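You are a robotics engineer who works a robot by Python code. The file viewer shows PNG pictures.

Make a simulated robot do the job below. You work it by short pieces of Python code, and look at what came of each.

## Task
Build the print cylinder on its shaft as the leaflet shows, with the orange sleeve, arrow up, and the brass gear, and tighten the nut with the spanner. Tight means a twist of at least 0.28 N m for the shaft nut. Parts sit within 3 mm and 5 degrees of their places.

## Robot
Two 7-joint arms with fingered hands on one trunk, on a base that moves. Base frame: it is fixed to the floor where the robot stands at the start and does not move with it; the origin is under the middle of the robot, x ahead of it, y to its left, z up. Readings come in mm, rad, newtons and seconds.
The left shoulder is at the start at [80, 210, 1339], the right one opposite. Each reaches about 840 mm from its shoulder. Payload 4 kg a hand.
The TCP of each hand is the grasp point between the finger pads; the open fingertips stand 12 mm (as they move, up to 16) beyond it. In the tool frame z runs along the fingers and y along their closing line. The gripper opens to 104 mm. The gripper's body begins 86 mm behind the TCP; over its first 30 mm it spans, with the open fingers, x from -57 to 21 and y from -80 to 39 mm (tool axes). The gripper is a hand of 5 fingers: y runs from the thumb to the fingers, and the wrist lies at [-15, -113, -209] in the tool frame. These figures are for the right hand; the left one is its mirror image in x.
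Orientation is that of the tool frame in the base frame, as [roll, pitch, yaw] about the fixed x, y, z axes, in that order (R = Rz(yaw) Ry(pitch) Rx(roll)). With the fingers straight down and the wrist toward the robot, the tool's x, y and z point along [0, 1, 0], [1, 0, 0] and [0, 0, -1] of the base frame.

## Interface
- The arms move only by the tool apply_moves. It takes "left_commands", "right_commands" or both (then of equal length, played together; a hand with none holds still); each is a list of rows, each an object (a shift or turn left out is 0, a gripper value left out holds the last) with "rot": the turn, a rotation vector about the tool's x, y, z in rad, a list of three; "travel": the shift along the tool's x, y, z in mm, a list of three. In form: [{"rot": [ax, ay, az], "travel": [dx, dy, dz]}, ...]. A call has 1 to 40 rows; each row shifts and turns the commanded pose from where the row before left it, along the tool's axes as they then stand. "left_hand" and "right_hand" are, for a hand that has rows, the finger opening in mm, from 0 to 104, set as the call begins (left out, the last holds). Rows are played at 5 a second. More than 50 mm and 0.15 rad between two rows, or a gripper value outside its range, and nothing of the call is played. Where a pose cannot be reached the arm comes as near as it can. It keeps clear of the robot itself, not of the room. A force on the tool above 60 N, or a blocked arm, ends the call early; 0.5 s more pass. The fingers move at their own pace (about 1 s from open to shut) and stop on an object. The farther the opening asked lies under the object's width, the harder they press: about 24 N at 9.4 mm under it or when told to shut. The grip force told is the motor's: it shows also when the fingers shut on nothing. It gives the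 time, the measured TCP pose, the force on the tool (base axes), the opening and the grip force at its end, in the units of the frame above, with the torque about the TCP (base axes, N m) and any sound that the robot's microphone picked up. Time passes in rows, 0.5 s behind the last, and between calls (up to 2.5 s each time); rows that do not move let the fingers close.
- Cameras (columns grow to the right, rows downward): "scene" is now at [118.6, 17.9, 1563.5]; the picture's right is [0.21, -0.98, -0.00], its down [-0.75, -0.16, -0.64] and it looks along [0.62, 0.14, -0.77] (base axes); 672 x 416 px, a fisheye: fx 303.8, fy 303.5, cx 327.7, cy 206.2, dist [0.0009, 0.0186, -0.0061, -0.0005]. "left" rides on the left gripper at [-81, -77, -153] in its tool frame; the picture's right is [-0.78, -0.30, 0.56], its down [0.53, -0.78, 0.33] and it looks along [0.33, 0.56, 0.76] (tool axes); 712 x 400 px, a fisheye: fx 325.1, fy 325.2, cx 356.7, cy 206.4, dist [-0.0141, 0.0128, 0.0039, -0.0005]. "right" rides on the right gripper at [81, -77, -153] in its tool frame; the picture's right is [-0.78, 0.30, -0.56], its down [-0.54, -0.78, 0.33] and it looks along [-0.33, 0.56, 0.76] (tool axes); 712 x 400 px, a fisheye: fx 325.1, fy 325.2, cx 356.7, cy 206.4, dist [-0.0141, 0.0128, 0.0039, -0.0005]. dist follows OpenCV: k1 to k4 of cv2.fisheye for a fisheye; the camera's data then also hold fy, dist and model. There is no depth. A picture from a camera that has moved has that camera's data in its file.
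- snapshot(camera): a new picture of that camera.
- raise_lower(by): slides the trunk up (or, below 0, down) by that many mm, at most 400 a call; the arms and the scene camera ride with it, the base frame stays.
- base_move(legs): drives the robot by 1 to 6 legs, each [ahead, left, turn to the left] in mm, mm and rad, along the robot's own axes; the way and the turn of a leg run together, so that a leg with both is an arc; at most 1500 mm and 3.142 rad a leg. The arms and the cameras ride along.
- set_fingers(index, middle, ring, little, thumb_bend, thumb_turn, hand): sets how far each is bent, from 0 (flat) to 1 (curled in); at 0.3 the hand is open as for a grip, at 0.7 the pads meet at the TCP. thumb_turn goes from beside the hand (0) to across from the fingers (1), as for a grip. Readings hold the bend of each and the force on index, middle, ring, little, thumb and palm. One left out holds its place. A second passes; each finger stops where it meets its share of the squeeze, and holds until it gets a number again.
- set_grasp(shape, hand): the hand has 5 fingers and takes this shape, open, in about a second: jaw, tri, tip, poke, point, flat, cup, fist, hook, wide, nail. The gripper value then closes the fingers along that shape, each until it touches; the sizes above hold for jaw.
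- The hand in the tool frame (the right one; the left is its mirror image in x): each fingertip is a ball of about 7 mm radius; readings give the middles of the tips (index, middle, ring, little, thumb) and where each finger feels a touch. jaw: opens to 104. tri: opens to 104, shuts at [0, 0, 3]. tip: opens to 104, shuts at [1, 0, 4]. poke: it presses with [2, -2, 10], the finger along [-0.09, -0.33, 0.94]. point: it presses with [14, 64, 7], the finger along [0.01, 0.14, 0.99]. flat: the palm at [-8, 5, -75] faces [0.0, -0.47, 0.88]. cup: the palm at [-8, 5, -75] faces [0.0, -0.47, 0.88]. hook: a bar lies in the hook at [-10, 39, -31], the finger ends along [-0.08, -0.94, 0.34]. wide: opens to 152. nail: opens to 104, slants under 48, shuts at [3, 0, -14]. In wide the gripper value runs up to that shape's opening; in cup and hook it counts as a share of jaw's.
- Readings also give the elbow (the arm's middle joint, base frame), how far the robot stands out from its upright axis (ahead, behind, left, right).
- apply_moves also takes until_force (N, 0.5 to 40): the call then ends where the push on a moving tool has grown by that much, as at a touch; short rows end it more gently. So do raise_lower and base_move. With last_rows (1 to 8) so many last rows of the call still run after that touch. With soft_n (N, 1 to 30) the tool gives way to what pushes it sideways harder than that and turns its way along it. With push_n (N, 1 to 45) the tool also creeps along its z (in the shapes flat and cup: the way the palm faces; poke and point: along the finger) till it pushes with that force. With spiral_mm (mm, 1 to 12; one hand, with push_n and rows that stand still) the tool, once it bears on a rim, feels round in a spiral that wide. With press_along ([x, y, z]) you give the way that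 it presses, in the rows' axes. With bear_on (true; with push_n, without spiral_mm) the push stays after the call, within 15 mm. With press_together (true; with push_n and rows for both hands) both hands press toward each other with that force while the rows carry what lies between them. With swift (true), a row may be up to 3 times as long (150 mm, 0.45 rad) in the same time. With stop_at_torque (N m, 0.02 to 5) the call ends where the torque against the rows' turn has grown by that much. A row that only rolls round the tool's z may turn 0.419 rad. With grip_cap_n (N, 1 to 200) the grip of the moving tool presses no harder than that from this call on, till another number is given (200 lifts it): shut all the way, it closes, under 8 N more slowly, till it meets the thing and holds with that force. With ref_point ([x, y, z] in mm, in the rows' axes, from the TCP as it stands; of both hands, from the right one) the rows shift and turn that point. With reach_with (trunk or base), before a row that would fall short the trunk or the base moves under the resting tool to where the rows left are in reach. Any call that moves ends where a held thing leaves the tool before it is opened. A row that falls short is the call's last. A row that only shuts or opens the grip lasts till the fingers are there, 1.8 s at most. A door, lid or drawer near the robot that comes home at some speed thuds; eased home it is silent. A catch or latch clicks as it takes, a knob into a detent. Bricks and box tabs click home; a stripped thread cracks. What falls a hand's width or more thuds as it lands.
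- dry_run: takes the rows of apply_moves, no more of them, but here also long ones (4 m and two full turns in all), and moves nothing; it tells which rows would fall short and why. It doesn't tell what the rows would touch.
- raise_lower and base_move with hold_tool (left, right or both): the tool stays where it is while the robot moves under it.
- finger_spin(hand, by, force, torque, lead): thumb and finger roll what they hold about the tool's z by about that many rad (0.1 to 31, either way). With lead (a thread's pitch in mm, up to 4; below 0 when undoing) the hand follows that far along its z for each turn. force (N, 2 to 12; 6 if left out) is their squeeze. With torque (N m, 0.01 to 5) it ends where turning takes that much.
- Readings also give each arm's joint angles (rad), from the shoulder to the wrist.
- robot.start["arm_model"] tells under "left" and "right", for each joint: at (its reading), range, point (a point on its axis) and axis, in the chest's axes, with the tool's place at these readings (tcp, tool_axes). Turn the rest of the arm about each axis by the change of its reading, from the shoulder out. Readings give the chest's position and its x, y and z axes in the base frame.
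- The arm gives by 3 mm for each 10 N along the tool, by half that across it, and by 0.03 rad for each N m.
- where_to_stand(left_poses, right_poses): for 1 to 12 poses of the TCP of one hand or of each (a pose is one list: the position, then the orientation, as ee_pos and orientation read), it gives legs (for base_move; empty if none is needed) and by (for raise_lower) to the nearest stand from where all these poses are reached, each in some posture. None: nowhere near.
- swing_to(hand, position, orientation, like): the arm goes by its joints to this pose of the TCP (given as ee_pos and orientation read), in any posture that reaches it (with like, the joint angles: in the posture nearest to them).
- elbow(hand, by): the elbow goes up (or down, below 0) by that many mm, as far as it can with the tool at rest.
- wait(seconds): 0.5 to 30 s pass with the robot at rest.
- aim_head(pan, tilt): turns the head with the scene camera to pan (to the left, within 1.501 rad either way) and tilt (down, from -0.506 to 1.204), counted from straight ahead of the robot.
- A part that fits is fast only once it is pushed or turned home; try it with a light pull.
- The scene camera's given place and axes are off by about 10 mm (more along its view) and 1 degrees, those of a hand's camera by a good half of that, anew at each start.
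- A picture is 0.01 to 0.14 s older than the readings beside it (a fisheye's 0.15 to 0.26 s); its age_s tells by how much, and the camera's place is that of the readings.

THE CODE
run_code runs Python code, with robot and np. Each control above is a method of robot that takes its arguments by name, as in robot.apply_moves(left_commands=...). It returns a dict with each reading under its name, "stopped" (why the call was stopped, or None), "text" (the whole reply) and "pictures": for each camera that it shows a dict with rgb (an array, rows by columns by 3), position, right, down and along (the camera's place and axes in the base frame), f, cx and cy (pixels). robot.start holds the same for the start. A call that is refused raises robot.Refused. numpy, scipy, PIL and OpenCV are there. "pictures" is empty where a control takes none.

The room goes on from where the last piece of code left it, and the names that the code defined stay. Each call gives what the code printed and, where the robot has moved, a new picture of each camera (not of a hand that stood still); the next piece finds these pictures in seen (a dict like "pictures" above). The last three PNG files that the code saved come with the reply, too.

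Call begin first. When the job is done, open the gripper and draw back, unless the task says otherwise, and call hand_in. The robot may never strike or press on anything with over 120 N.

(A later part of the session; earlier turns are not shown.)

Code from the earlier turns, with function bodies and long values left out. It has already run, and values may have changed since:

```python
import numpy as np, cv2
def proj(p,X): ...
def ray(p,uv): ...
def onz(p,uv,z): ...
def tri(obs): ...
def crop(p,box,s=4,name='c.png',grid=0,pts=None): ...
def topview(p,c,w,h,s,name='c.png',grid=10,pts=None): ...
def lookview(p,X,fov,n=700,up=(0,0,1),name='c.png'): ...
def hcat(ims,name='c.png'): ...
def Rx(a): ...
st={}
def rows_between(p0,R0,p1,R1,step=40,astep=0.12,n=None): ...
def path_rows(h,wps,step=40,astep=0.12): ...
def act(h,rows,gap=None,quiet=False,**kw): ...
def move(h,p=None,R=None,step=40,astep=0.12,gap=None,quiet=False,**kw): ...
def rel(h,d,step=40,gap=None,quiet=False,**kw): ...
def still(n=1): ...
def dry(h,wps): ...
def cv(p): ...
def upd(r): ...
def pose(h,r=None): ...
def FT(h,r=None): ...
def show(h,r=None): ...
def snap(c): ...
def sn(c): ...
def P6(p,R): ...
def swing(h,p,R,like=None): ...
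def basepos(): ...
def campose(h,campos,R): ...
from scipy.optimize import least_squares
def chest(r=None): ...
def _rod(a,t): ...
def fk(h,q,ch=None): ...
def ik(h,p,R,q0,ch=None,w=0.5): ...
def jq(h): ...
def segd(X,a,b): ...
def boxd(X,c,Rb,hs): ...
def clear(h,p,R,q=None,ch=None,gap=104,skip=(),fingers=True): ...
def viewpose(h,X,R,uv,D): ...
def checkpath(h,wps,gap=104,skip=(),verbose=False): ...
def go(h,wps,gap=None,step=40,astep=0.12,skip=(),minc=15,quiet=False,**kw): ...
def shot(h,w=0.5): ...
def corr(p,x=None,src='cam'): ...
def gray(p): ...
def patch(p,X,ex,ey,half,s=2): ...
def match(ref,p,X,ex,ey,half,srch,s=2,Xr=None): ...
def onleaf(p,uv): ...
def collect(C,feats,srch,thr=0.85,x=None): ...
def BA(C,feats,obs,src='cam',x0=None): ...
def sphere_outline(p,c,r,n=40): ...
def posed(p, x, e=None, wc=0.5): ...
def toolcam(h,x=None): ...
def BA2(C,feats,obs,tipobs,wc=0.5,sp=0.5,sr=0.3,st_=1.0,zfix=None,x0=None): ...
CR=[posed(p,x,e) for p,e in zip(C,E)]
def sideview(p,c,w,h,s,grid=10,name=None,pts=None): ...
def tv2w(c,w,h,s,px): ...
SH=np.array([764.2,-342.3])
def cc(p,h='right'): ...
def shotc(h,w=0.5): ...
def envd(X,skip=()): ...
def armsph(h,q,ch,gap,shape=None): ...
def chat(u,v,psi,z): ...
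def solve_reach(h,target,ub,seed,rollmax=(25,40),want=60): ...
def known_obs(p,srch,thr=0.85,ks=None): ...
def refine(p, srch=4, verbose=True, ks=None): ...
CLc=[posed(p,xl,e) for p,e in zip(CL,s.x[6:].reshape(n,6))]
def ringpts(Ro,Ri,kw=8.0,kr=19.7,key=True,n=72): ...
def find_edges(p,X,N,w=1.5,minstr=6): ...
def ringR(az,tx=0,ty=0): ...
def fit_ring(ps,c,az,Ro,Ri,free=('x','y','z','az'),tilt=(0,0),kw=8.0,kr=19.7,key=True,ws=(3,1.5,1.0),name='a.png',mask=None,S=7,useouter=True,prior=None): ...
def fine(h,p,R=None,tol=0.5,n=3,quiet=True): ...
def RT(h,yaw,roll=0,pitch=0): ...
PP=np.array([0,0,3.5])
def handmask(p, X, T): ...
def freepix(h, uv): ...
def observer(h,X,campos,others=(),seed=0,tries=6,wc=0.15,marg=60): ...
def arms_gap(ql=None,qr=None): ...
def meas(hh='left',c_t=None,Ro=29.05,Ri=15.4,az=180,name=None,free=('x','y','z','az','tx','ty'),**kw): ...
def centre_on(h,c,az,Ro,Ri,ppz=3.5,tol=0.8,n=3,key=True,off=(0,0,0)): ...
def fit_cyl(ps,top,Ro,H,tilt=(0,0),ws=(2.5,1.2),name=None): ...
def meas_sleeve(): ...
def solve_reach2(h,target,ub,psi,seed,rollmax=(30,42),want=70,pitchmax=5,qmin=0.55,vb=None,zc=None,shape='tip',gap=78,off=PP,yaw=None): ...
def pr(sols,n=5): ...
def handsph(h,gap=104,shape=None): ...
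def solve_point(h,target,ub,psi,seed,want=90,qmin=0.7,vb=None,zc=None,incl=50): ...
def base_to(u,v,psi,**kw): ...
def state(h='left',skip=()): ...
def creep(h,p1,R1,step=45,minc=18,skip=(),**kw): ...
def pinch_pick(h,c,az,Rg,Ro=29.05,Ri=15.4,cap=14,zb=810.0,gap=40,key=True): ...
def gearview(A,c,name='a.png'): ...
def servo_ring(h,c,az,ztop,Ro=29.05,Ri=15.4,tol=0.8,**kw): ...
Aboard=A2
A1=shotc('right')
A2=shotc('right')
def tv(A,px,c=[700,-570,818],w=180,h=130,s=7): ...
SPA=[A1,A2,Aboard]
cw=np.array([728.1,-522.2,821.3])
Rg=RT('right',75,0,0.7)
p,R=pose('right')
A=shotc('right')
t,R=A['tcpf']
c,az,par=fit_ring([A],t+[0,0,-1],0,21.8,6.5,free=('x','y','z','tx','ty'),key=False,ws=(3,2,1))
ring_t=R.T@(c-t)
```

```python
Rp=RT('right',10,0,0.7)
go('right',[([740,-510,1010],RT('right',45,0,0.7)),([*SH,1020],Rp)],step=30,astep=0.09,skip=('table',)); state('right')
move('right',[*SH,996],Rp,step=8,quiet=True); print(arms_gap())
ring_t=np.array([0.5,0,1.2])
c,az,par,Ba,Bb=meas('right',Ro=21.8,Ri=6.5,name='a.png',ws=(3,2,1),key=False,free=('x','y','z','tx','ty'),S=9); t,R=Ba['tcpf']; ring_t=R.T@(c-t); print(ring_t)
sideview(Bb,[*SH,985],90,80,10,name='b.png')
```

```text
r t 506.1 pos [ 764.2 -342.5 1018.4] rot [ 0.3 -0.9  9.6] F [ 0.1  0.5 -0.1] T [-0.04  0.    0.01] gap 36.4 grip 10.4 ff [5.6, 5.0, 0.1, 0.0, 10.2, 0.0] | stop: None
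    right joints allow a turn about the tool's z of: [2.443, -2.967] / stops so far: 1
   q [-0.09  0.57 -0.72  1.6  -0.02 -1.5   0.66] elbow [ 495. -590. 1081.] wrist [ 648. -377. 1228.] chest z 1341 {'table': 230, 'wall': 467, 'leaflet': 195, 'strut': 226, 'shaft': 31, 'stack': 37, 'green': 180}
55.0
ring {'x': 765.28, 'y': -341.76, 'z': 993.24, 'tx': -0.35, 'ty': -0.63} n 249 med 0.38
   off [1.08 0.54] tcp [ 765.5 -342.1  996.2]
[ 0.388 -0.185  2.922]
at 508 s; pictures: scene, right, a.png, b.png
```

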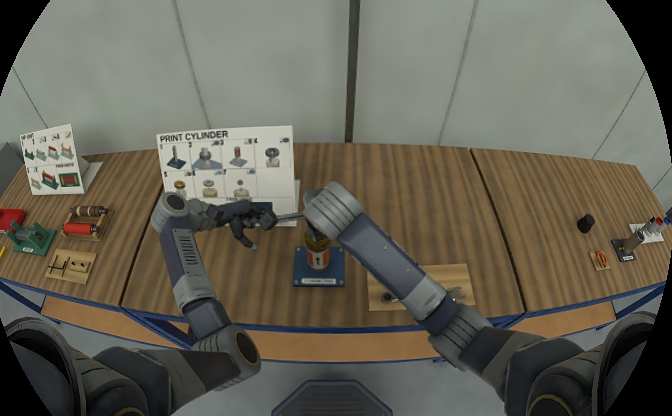

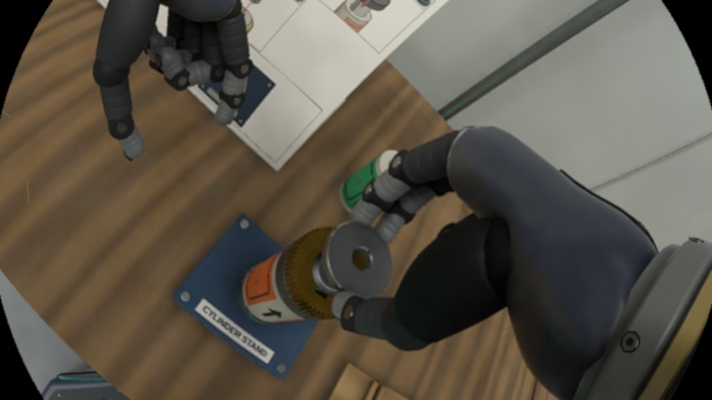

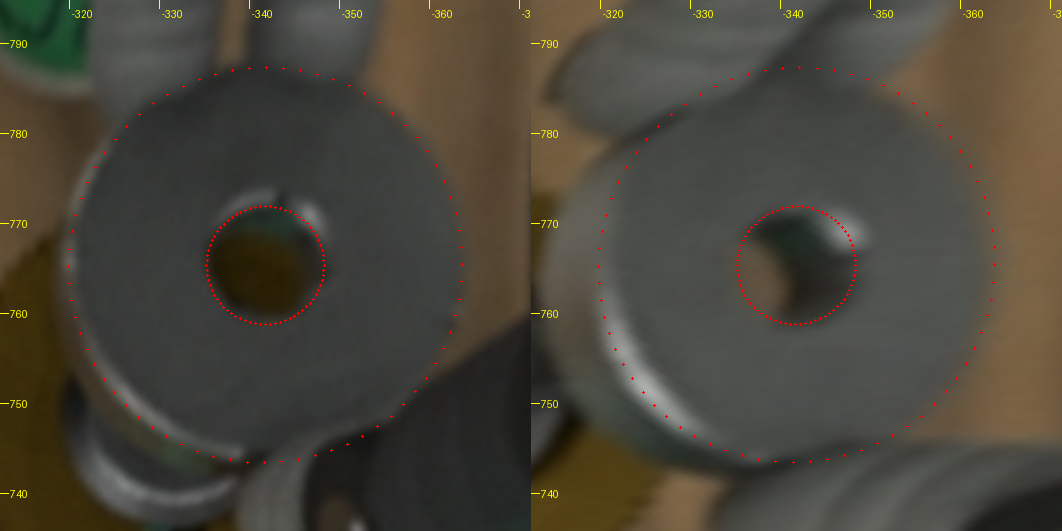

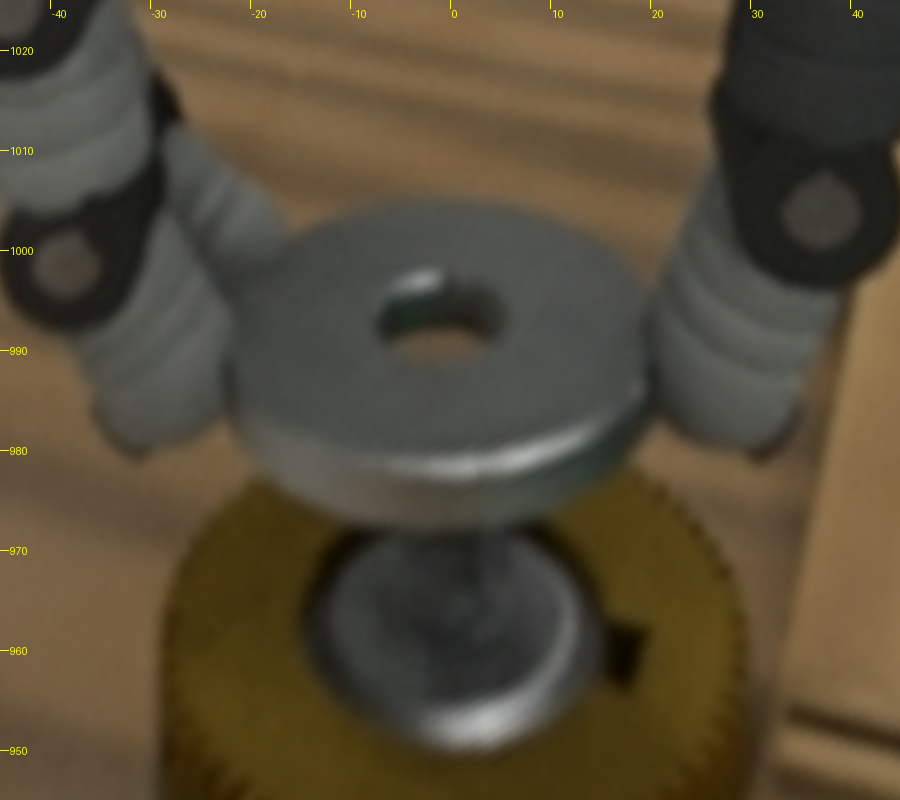

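```python
kwW=dict(key=False,free=('x','y','z','tx','ty'),S=9)
ok,c,az=servo_ring('right',c,180,987.3,Ro=21.8,Ri=6.5,tol=0.5,**kwW)
if ok:
    r=rel('right',[0,0,-16],step=0.8,until_force=2.5)
    c,az,par,Ba,Bb=meas('right',Ro=21.8,Ri=6.5,name='a.png',**kwW)
    sideview(Bb,[*SH,975],90,80,10,name='b.png')
```

```text
ring {'x': 763.76, 'y': -342.38, 'z': 988.29, 'tx': -1.0, 'ty': -0.67} n 250 med 0.27
   off [-0.44 -0.08] tcp [ 763.7 -342.8  991.5]
r t 513.7 pos [ 764.1 -342.9  977.5] rot [-0.2 -0.7 10.1] F [0.9 0.  0.3] T [0.   0.01 0.02] gap 36.8 grip 10.3 ff [6.1, 5.0, 0.0, 0.0, 10.3, 0.0] | stop: stopped in row 20 (right hand): the force on the tool changed by as much as was asked; the commanded pose now lies on the row's line, as far along as the tool got
    right joints allow a turn about the tool's z of: [2.269, -2.618] / stops so far: 1 / stopped in row 20 (right hand): the force on the tool changed by as much as was asked; the commanded pose now lies on the row's line, as far along as the tool got
ring {'x': 764.37, 'y': -342.31, 'z': 974.71, 'tx': -1.37, 'ty': -1.27} n 204 med 0.28
   off [ 0.17 -0.01] tcp [ 764.4 -343.3  976.9]
at 514 s; pictures: scene, right, a.png, b.png
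```

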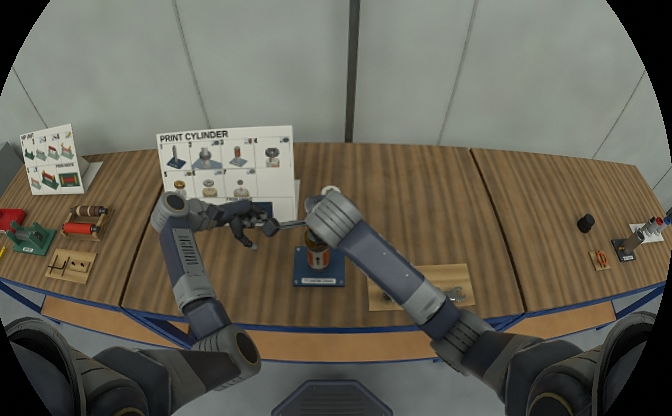

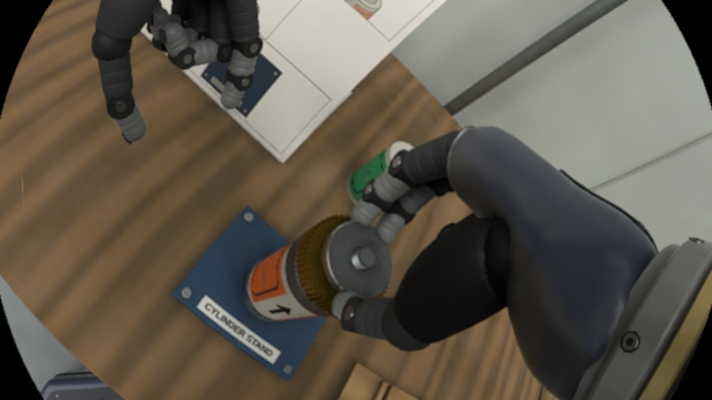

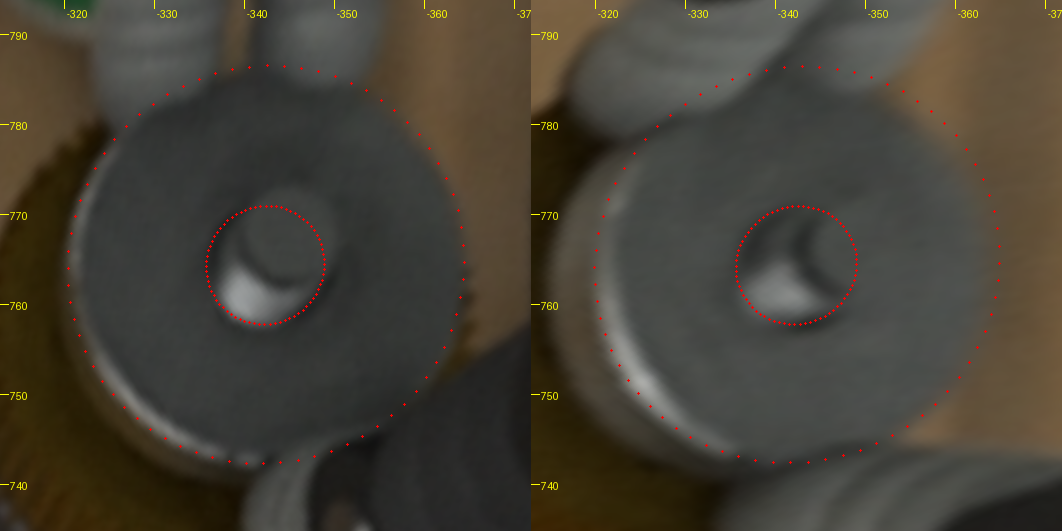

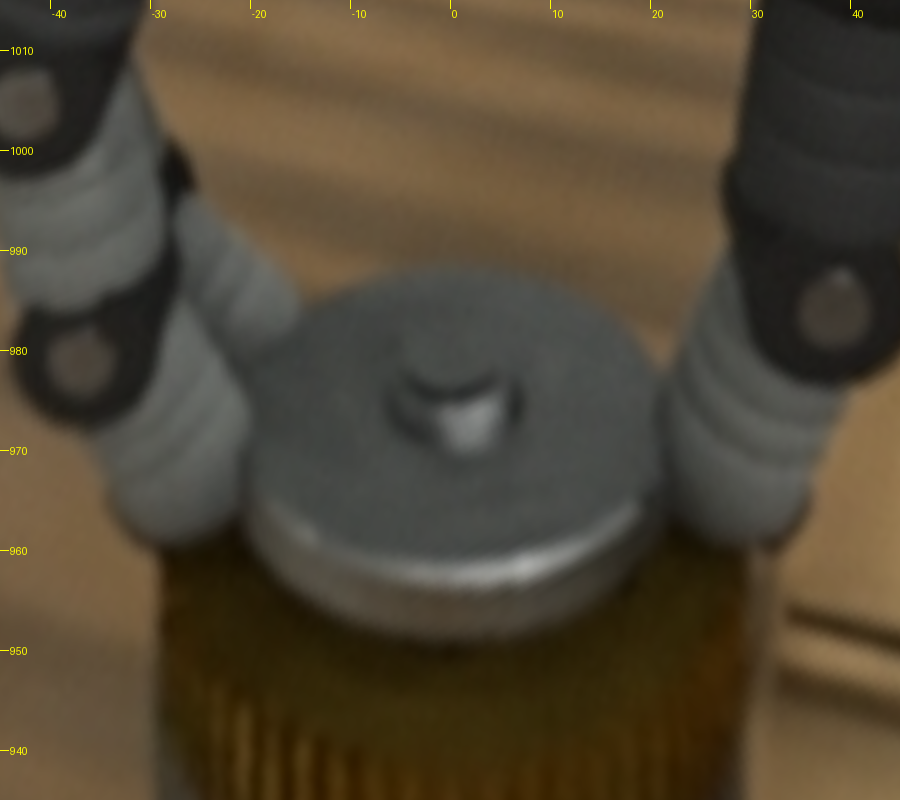

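```python
rel('right',[0,0,0.5],step=1,quiet=True)
act('right',still(1),gap=60)
rel('right',[0,0,45],step=8,until_force=6,quiet=True)
Ba=refine(shotc('right')); Bb=refine(shotc('left',0))
c,az,par=fit_ring([Ba,Bb],[*SH,969.5],0,21.8,0,free=('x','y','z','tx','ty'),key=False,S=9)
sideview(Bb,[*SH,970],90,80,10,name='b.png')
```

```text
r t 516.1 pos [ 764.3 -343.2  978.5] rot [-0.2 -0.7 10.1] F [-0.6  1.1 -0.6] T [ 0.03 -0.01  0.01] gap 61.0 grip 0.1 ff [0.0, 0.1, 0.1, 0.0, 0.0, 0.0] | stop: None
    right joints allow a turn about the tool's z of: [2.269, -2.618] / stops so far: 1
refine n 9 e [ 0.6  -0.27 -0.1  -0.18 -0.06 -0.07] px 0.2
refine n 7 e [-0.57  0.58  0.81 -0.03 -0.14 -0.03] px 0.88
ring {'x': 764.27, 'y': -342.95, 'z': 969.15, 'tx': -1.0, 'ty': -1.18} n 140 med 0.21
at 519 s; pictures: scene, right, a.png, b.png
```

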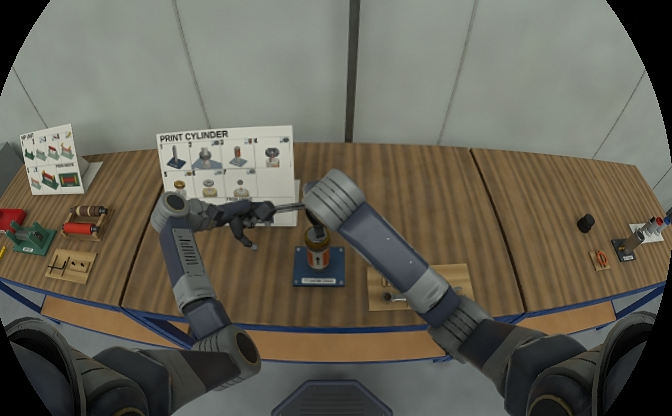

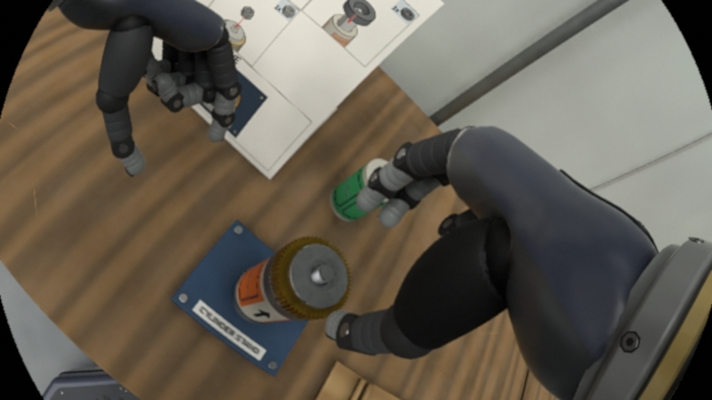

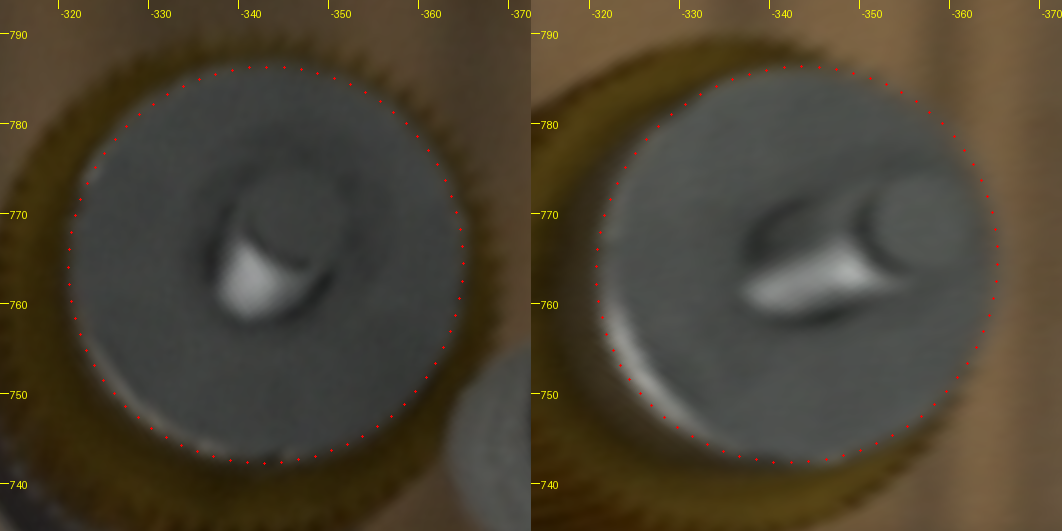

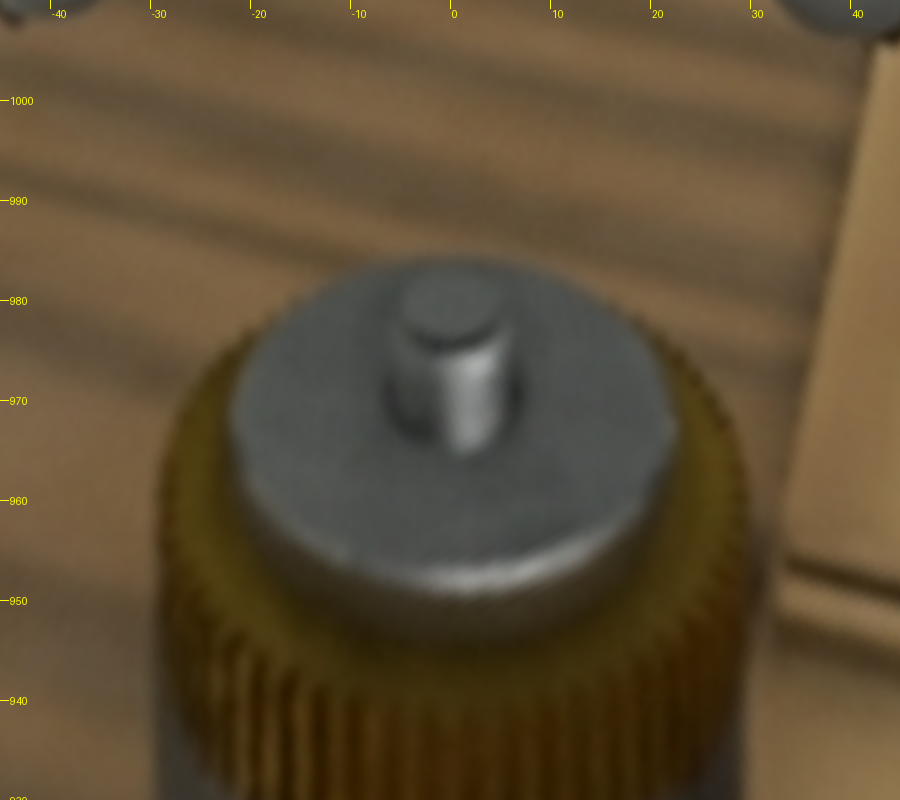

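```python
lib12=r'''
def hexpts(AF=19.0,Ri=5.6):
    P=[];N=[]
    for k in range(6):
        a=np.radians(60*k); n=np.array([np.cos(a),np.sin(a),0]); t=np.array([-n[1],n[0],0])
        for s in np.linspace(-3.8,3.8,9): P.append(n*AF/2+t*s); N.append(n)
    if Ri:
        for a in np.linspace(0,2*np.pi,30,endpoint=False):
            n=np.array([np.cos(a),np.sin(a),0]); P.append(n*Ri); N.append(-n)
    return np.array(P),np.array(N)
def fit_hex(ps,c,az,free=('x','y','z','az'),AF=19.0,Ri=5.9,ws=(2,1.2,0.8),name='a.png',S=14,tilt=(0,0),prior=None):
    par=dict(x=c[0],y=c[1],z=c[2],az=az,tx=tilt[0],ty=tilt[1],AF=AF,Ri=Ri)
    def model(q):
        P,N=hexpts(q['AF'],q['Ri']); R=ringR(q['az'],q['tx'],q['ty']); return np.array([q['x'],q['y'],q['z']])+P@R.T,N@R.T,R
    for w in ws:
        X,N,R=model(par); E=[]
        for p in ps:
            uv,ok,s=find_edges(p,X,N,w,minstr=5); E.append((np.atleast_2d(ray(p,uv)),ok))
        z0=np.array([par[k] for k in free])
        def f(z):
            q=dict(par); q.update(zip(free,z)); X,N,R=model(q); r=[]
            for p,(d,ok) in zip(ps,E):
                n=R[:,2]; Y=p['position']+d*(((X-p['position'])@n)/(d@n))[:,None]; r.append((((Y-X)*N).sum(1))[ok])
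            r.append(0.01*(z-z0))
            if prior: r.append([(q[k]-m)/sd*0.3 for k,(m,sd) in prior.items()])
            return np.concatenate(r)
        s=least_squares(f,z0,loss='cauchy',f_scale=0.25); par.update(zip(free,s.x))
    print('hex',{k:round(float(par[k]),2) for k in free},'n',len(s.fun),'med',np.median(np.abs(s.fun)).round(2))
    X,N,R=model(par); cc=np.array([par['x'],par['y'],par['z']])
    if name: hcat([topview(p,cc,44,44,S,None,pts=onz(p,proj(p,X),cc[2])) for p in ps],name)
    return cc,par['az'],par
'''
open('lib12.py','w').write(lib12); exec(lib12)
cn,azn,par=fit_hex(SPA,[717,-607.2,817.2],2.5,free=('x','y','z','az','AF','Ri'),name='b.png',S=10)
go('right',[([740,-520,1020],RT('right',10,0))])
upd(robot.set_grasp(shape='tip',hand='right'))
Rg=RT('right',azn,0)
go('right',[([725,-600,920],Rg),([cn[0],cn[1],850],Rg)],gap=36,skip=('table',)); state('right')
A=shotc('right'); c,az,par=fit_hex([A],cn,azn,free=('x','y','az'))
```

```text
hex {'x': 716.33, 'y': -607.31, 'z': 818.23, 'az': 0.57, 'AF': 19.36, 'Ri': 6.07} n 220 med 0.19
r t 520.5 pos [ 739.7 -522.4 1022.5] rot [ 0.1 -0.3 10.2] F [-0.2  0.2  0.3] T [0.02 0.   0.02] gap 60.9 grip 0.1 ff [0.0, 0.0, 0.0, 0.0, 0.0, 0.0] | stop: None
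    right joints allow a turn about the tool's z of: [1.222, -3.665] / stops so far: 1
r t 523.1 pos [ 715.  -604.9  848. ] rot [-0.1  0.3  0.4] F [-0.3 -0.  -0.5] T [ 0.01 -0.01 -0.01] gap 33.4 grip 0.1 ff [0.0, 0.1, 0.1, 0.0, 0.1, 0.1] | stop: None
    right joints allow a turn about the tool's z of: [2.967, -3.316] / stops so far: 1
   q [ 0.58 -0.08 -0.42  1.63  0.09 -0.92 -0.2 ] elbow [ 305. -575. 1044.] wrist [ 599. -620. 1057.] chest z 1339 {'table': 88, 'wall': 516, 'leaflet': 355, 'strut': 452, 'shaft': 177, 'stack': 167, 'green': 253}
hex {'x': 716.73, 'y': -606.89, 'az': 2.19} n 87 med 0.2
at 524 s; pictures: scene, right, b.png, a.png
```

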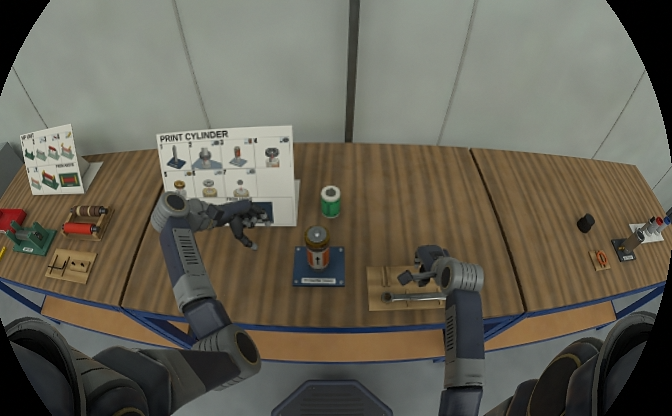

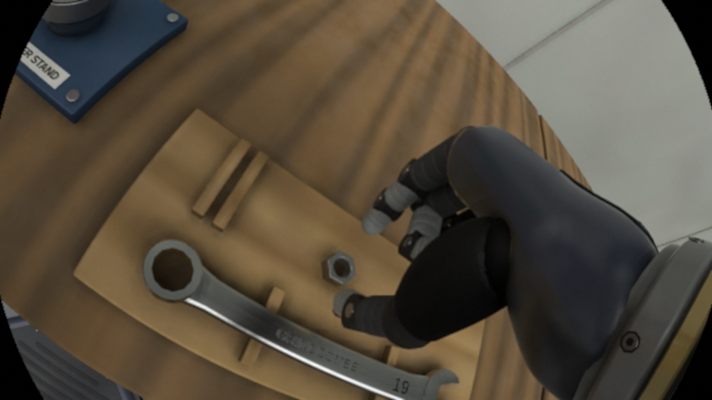

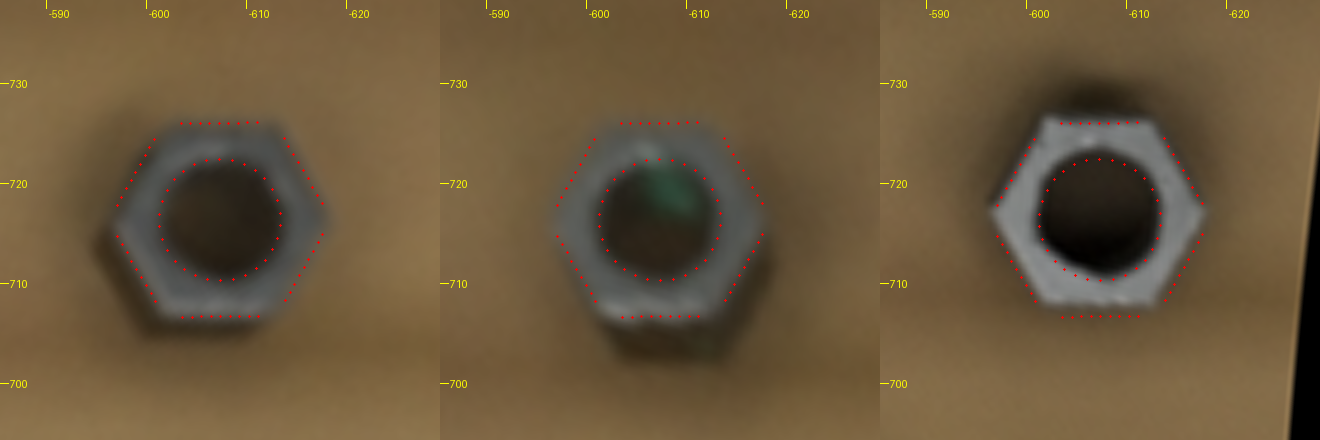

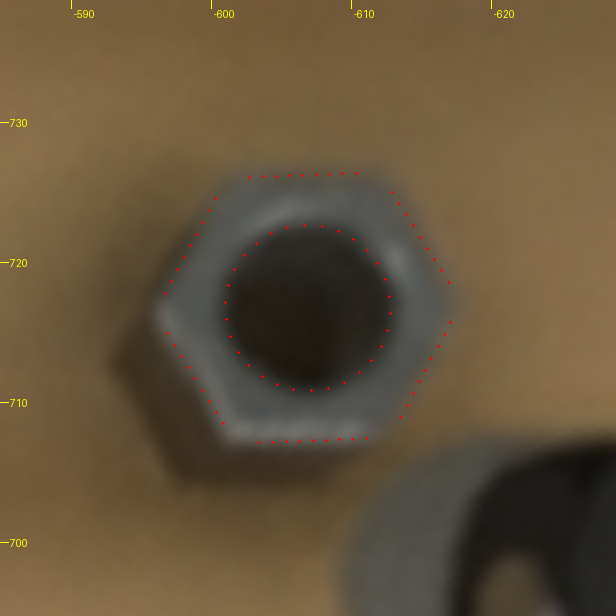

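```python
cn=np.array([716.7,-607.0,818.0]); Rg=RT('right',1.3,0)
move('right',[cn[0],cn[1],828],Rg,step=5,quiet=True)
r=rel('right',[0,0,-14],step=1,until_force=2.5)
t,R=pose('right'); print((t+np.array(st['right_fingertips'])@R.T)[[0,4]])
ztouch=t[2]
for i in range(4):
    A=shotc('right'); t,R=A['tcpf']; c,az,par=fit_hex([A],cn,1.3,free=('x','y','az'))
    tp=(t+np.array(st['right_fingertips'])@R.T)[[0,4]]; d=c-tp.mean(0); d[2]=ztouch+0.6-t[2]; print('  d',d.round(2),tp.round(1).tolist())
    if np.linalg.norm(d[:2])<0.7 and abs(d[2])<1: break
    rel('right',0.7*d,step=1,quiet=True)
```

```text
r t 527.7 pos [ 717.1 -608.1  820.3] rot [-0.  -0.3  1. ] F [ 0.3 -0.2  1.3] T [ 0.01 -0.   -0.02] gap 35.5 grip 0.1 ff [0.5, 0.1, 0.1, 0.0, 0.9, 0.0] | stop: stopped in row 11 (right hand): the force on the tool changed by as much as was asked; the commanded pose now lies on the row's line, as far along as the tool got
    right joints allow a turn about the tool's z of: [2.967, -3.142] / stops so far: 1 / stopped in row 11 (right hand): the force on the tool changed by as much as was asked; the commanded pose now lies on the row's line, as far along as the tool got
[[ 741.766 -607.562  815.713]
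 [ 691.169 -608.434  816.481]]
hex {'x': 716.62, 'y': -607.42, 'az': 0.61} n 87 med 0.22
  d [0.35 0.68 0.62] [[741.6, -607.7, 815.7], [691.0, -608.5, 816.4]]
hex {'x': 716.5, 'y': -607.41, 'az': 1.59} n 86 med 0.11
  d [0.7  0.67 0.62] [[740.6, -607.6, 816.9], [691.0, -608.5, 816.5]]
hex {'x': 716.73, 'y': -607.36, 'az': 2.99} n 85 med 0.2
  d [-0.4   0.39 -0.22] [[742.5, -607.3, 816.9], [691.7, -608.2, 819.0]]
at 530 s; pictures: scene, right, a.png
```

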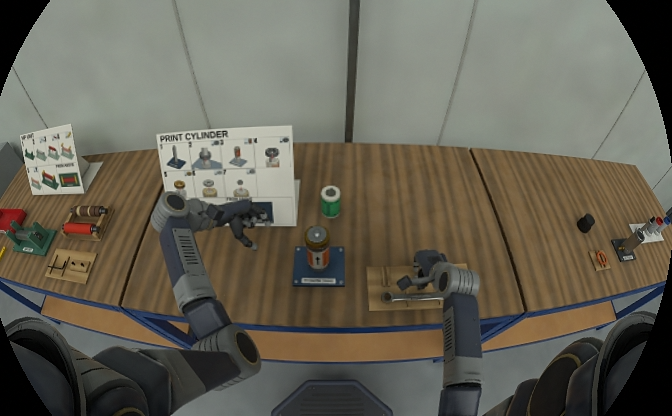

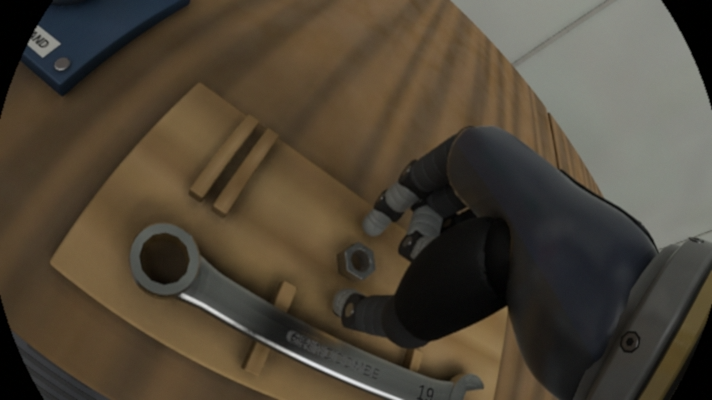

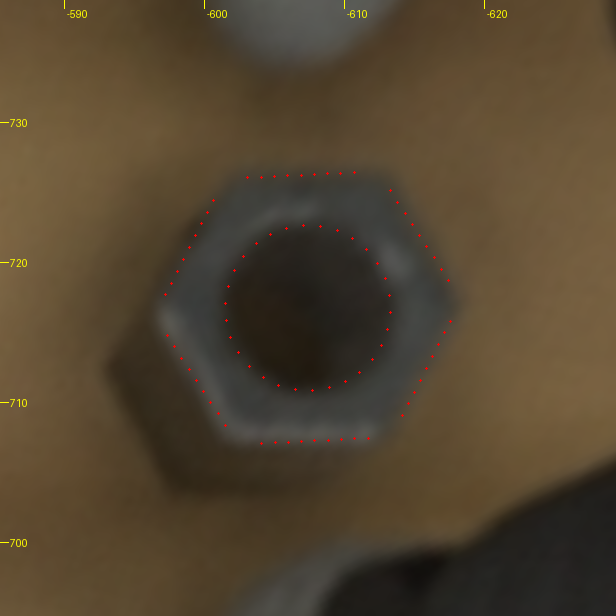

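```python
r=rel('right',[0,0,-2.5],step=0.6,until_force=1.8)
act('right',still(3),gap=5,grip_cap_n=8)
t,R=pose('right'); print((t+np.array(st['right_fingertips'])@R.T)[[0,4]])
rel('right',[0,0,24],step=6)
A=shotc('right'); t,R=A['tcpf']
c,az,par=fit_hex([A],t+[0,0,-1],1.3,free=('x','y','az')); print(R.T@(c-t)); crop(A,(300,190,420,320),7,'b.png')
```

```text
r t 531.5 pos [ 717.7 -607.1  820.1] rot [ 0.  -0.3  0.9] F [0.2 0.6 0.9] T [-0.02  0.04  0.03] gap 34.6 grip 0.1 ff [0.0, 0.0, 0.0, 0.1, 0.0, 0.0] | stop: stopped in row 5 (right hand): the force on the tool changed by as much as was asked; the commanded pose now lies on the row's line, as far along as the tool got
    right joints allow a turn about the tool's z of: [2.967, -3.142] / stops so far: 1 / stopped in row 5 (right hand): the force on the tool changed by as much as was asked; the commanded pose now lies on the row's line, as far along as the tool got
r t 533.8 pos [ 716.2 -606.3  821.6] rot [ 0.  -0.3  0.9] F [-1.  -1.   1.5] T [ 0.01 -0.02 -0.02] gap 13.2 grip 8.0 ff [8.8, 0.1, 0.1, 0.1, 7.2, 0.0] | stop: None
    right joints allow a turn about the tool's z of: [2.967, -3.142] / stops so far: 1
[[ 727.307 -604.491  817.551]
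 [ 699.319 -606.118  819.422]]
r t 535.0 pos [ 718.1 -607.1  844.6] rot [-0.1 -0.3  0.9] F [-0.5  0.9 -0.2] T [ 0.02 -0.01 -0.02] gap 13.1 grip 7.4 ff [7.0, 0.0, 0.0, 0.1, 7.0, 0.0] | stop: None
    right joints allow a turn about the tool's z of: [2.967, -3.316] / stops so far: 1
hex {'x': 717.43, 'y': -606.39, 'az': -0.21} n 55 med 0.12
[-0.495  0.167  1.   ]
at 536 s; pictures: scene, right, a.png, b.png
```

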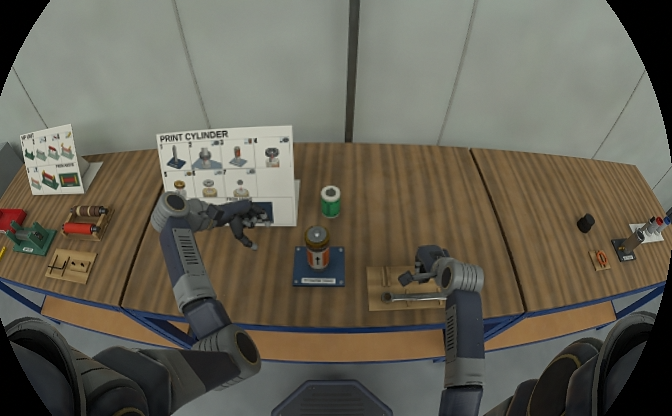

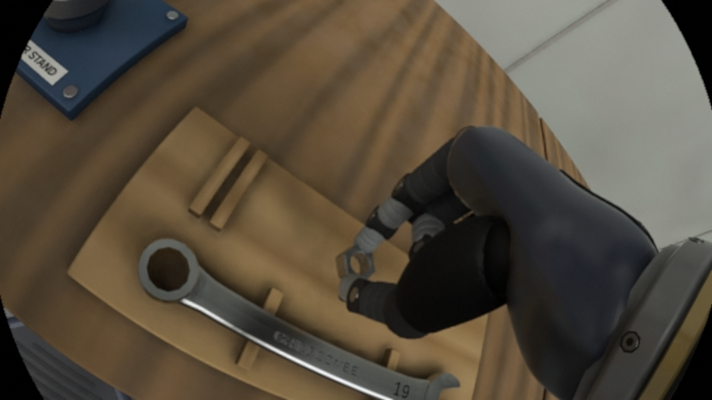

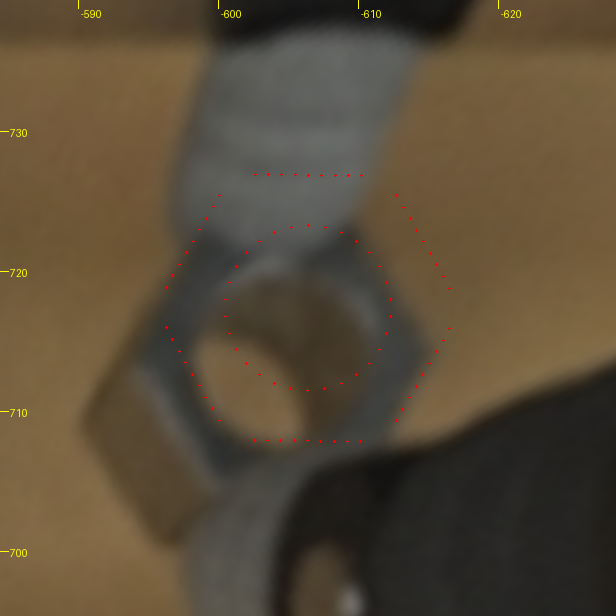

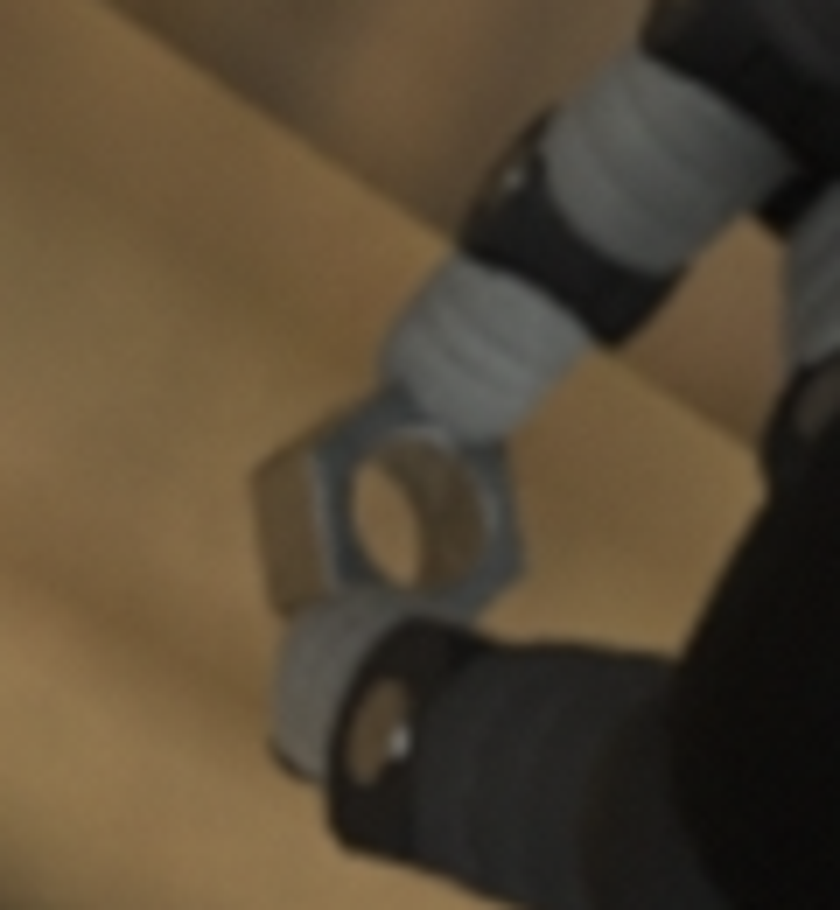

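```python
Rs=RT('right',31,0)
go('right',[([728,-522.5,845],Rs)],step=12,astep=0.06,skip=('table',)); state('right')
A=shotc('right'); t,R=A['tcpf']; c,az,par=fit_hex([A],t+[0,0,-5],30,free=('x','y','az'),name=None,ws=(3,2,1)); print(R.T@(c-t),c)
topview(A,[728,-522.5,816.5],70,80,8,'a.png')
```

```text
r t 537.7 pos [ 726.  -521.2  846.8] rot [-0.1  0.4 31.4] F [ 0.3 -0.3  0.2] T [-0.01 -0.02 -0.01] gap 13.5 grip 8.1 ff [7.9, 0.0, 0.0, 0.1, 7.8, 0.0] | stop: None
    right joints allow a turn about the tool's z of: [3.316, -2.793] / stops so far: 1
   q [ 0.46  0.04 -0.47  1.52  0.39 -1.02 -0.64] elbow [ 335. -599. 1037.] wrist [ 635. -592. 1057.] chest z 1341 {'table': 87, 'wall': 505, 'leaflet': 258, 'strut': 358, 'shaft': 123, 'stack': 109, 'green': 176}
hex {'x': 724.99, 'y': -521.9, 'az': 22.76} n 62 med 0.21
[-0.175 -0.887  5.004] [ 724.986 -521.901  841.233]
at 538 s; pictures: scene, right, a.png
```

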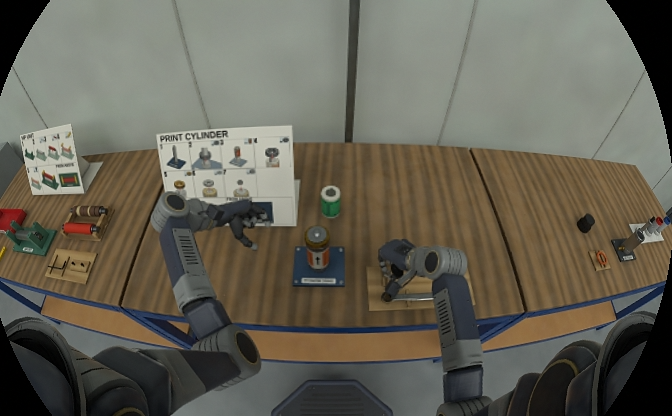

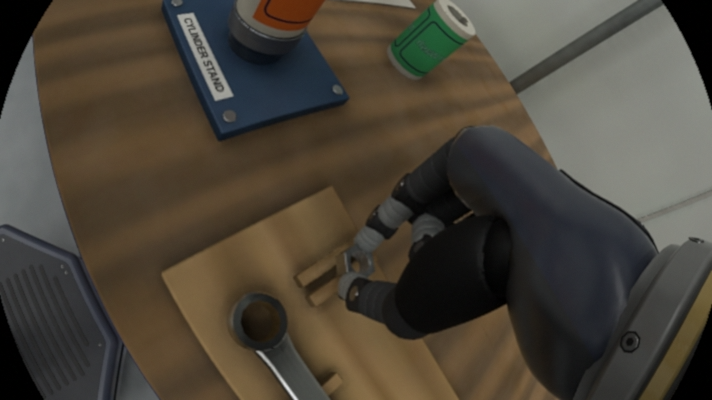

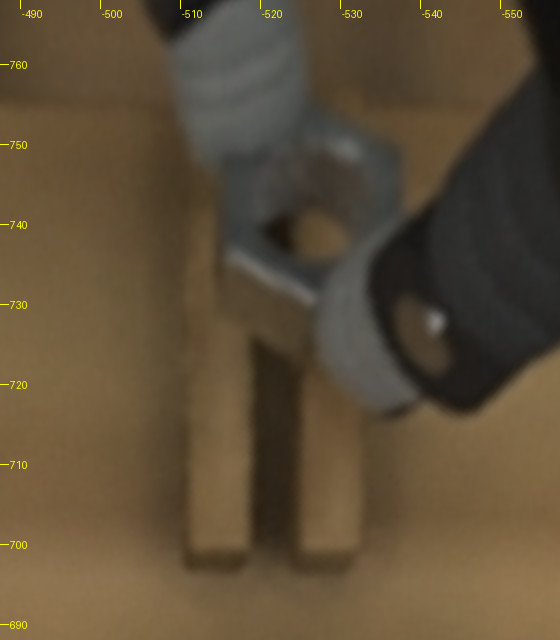

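```python
rel('right',[2,-0.2,-9],step=3,quiet=True)
r=rel('right',[0,0,-10],step=0.6,until_force=1.8)
act('right',still(1),gap=38,quiet=True)
rel('right',[0,0,30],step=6,quiet=True)
A1=shotc('right')
Rg=RT('right',88,0,0)
go('right',[([727,-522,858],Rg)],skip=('table',)); state('right')
A2=shotc('right')
cn,azn,par=fit_hex([A1,A2],[727.5,-522,826],28,ws=(3,2,1),S=12)
```

```text
r t 542.9 pos [ 729.1 -521.9  828.8] rot [-0.1  0.4 31.3] F [-0.4  0.4  0.6] T [-0.04 -0.04  0.  ] gap 13.6 grip 8.4 ff [7.0, 0.0, 0.0, 0.0, 6.9, 0.0] | stop: stopped in row 16 (right hand): the force on the tool changed by as much as was asked; the commanded pose now lies on the row's line, as far along as the tool got
    right joints allow a turn about the tool's z of: [3.316, -2.793] / stops so far: 1 / stopped in row 16 (right hand): the force on the tool changed by as much as was asked; the commanded pose now lies on the row's line, as far along as the tool got
r t 548.6 pos [ 727.3 -522.8  856.7] rot [ 0.  -0.4 88. ] F [-0.2 -0.1 -0.2] T [-0.02 -0.01 -0.03] gap 39.6 grip 0.0 ff [0.1, 0.1, 0.0, 0.0, 0.0, 0.0] | stop: None
    right joints allow a turn about the tool's z of: [4.363, -1.92] / stops so far: 1
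   q [ 0.45  0.42 -0.51  1.16  0.85 -1.51 -1.56] elbow [ 435. -645. 1061.] wrist [ 737. -638. 1069.] chest z 1341 {'table': 96, 'wall': 503, 'leaflet': 266, 'strut': 355, 'shaft': 105, 'stack': 91, 'green': 181}
hex {'x': 725.81, 'y': -522.89, 'z': 824.17, 'az': 33.38} n 166 med 0.11
at 549 s; pictures: scene, right, a.png
```

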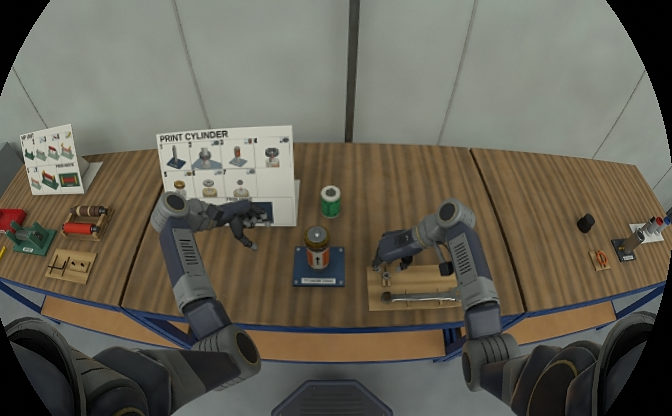

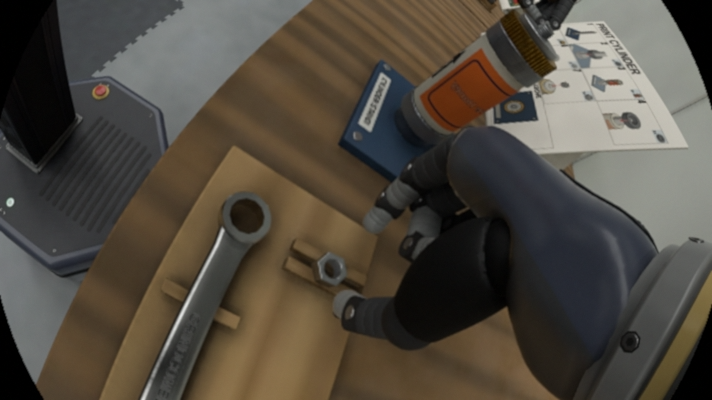

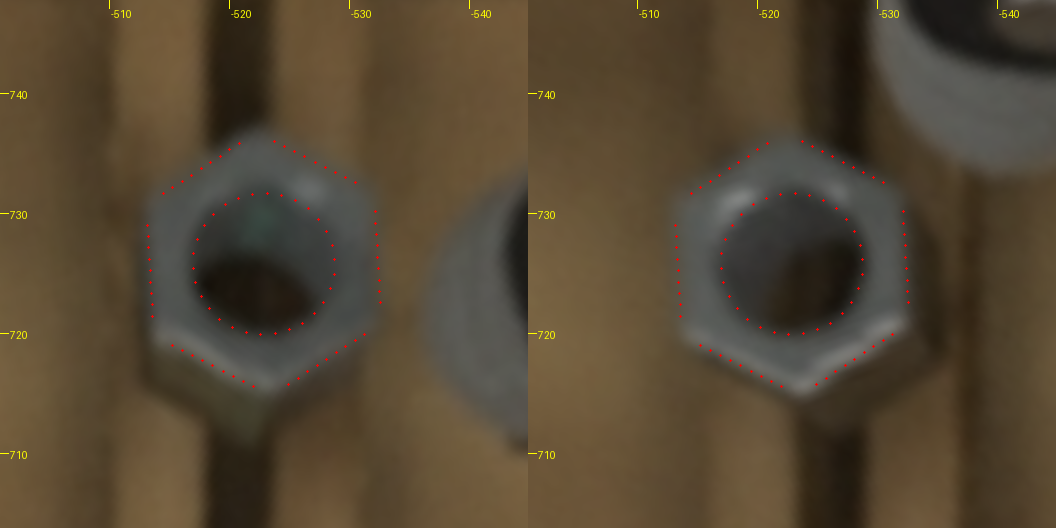

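```python
Rg=RT('right',93,0,0); cn[2]=824.5
move('right',[cn[0],cn[1],832],Rg,step=5,quiet=True)
r=move('right',[cn[0],cn[1],823.8],Rg,step=1,until_force=2.5)
for i in range(5):
    A=shotc('right'); t,R=A['tcpf']; c,az,par=fit_hex([A],cn,33,free=('x','y','az'),name=None)
    tp=(t+np.array(st['right_fingertips'])@R.T)[[0,4]]; d=c-tp.mean(0); d[2]=823.7-t[2]; print('  d',d.round(2),tp.round(1).tolist())
    if np.linalg.norm(d[:2])<0.7 and abs(d[2])<0.6: break
    rel('right',0.6*d,step=1,quiet=True)
act('right',still(3),gap=5,grip_cap_n=8)
t,R=pose('right'); print((t+np.array(st['right_fingertips'])@R.T)[[0,4]])
rel('right',[0,0,22],step=6)
A=shotc('right'); t,R=A['tcpf']
c,az,par=fit_hex([A],t+[0,0,0.8],33,free=('x','y','az')); print(R.T@(c-t)); crop(A,(300,190,420,320),7,'b.png')
```

```text
r t 553.1 pos [ 724.1 -521.6  822.8] rot [ 0.  -0.2 92.8] F [ 0.1 -0.3 -0.6] T [-0.02 -0.01 -0.02] gap 39.6 grip 0.1 ff [0.0, 0.1, 0.0, 0.0, 0.1, 0.0] | stop: None
    right joints allow a turn about the tool's z of: [4.363, -1.745] / stops so far: 1
hex {'x': 725.54, 'y': -522.64, 'az': 30.01} n 85 med 0.19
  d [ 1.21 -1.46  1.3 ] [[723.1, -494.3, 817.7], [725.6, -548.1, 819.1]]
hex {'x': 726.79, 'y': -522.08, 'az': 35.0} n 86 med 0.19
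  d [ 1.08 -0.55  0.43] [[724.5, -494.6, 818.6], [726.9, -548.5, 820.0]]
hex {'x': 726.14, 'y': -523.15, 'az': 28.26} n 84 med 0.18
  d [ 0.32  0.67 -0.31] [[724.6, -496.9, 819.3], [727.0, -550.7, 820.7]]
hex {'x': 726.18, 'y': -522.79, 'az': 31.78} n 84 med 0.22
  d [ 0.28 -0.29  0.49] [[724.7, -495.6, 818.5], [727.1, -549.4, 819.9]]
r t 558.5 pos [ 725.8 -523.3  823.8] rot [-0.1 -0.2 92.8] F [ 0.8 -0.4  2. ] T [ 0.02 -0.03  0.02] gap 13.7 grip 8.9 ff [7.5, 0.0, 0.0, 0.0, 7.8, 0.0] | stop: None
    right joints allow a turn about the tool's z of: [4.363, -1.571] / stops so far: 1
[[ 723.836 -508.572  819.751]
 [ 726.361 -537.285  820.45 ]]
r t 559.8 pos [ 726.3 -521.8  845.8] rot [ 0.2 -0.2 93.1] F [ 0.4 -0.2 -0.2] T [ 0.01 -0.01  0.  ] gap 13.3 grip 8.4 ff [7.2, 0.1, 0.0, 0.0, 7.2, 0.0] | stop: None
    right joints allow a turn about the tool's z of: [4.363, -1.745] / stops so far: 1
hex {'x': 725.89, 'y': -520.7, 'az': 33.44} n 76 med 0.21
[-0.322  0.901 -0.798]
at 560 s; pictures: scene, right, a.png, b.png
```

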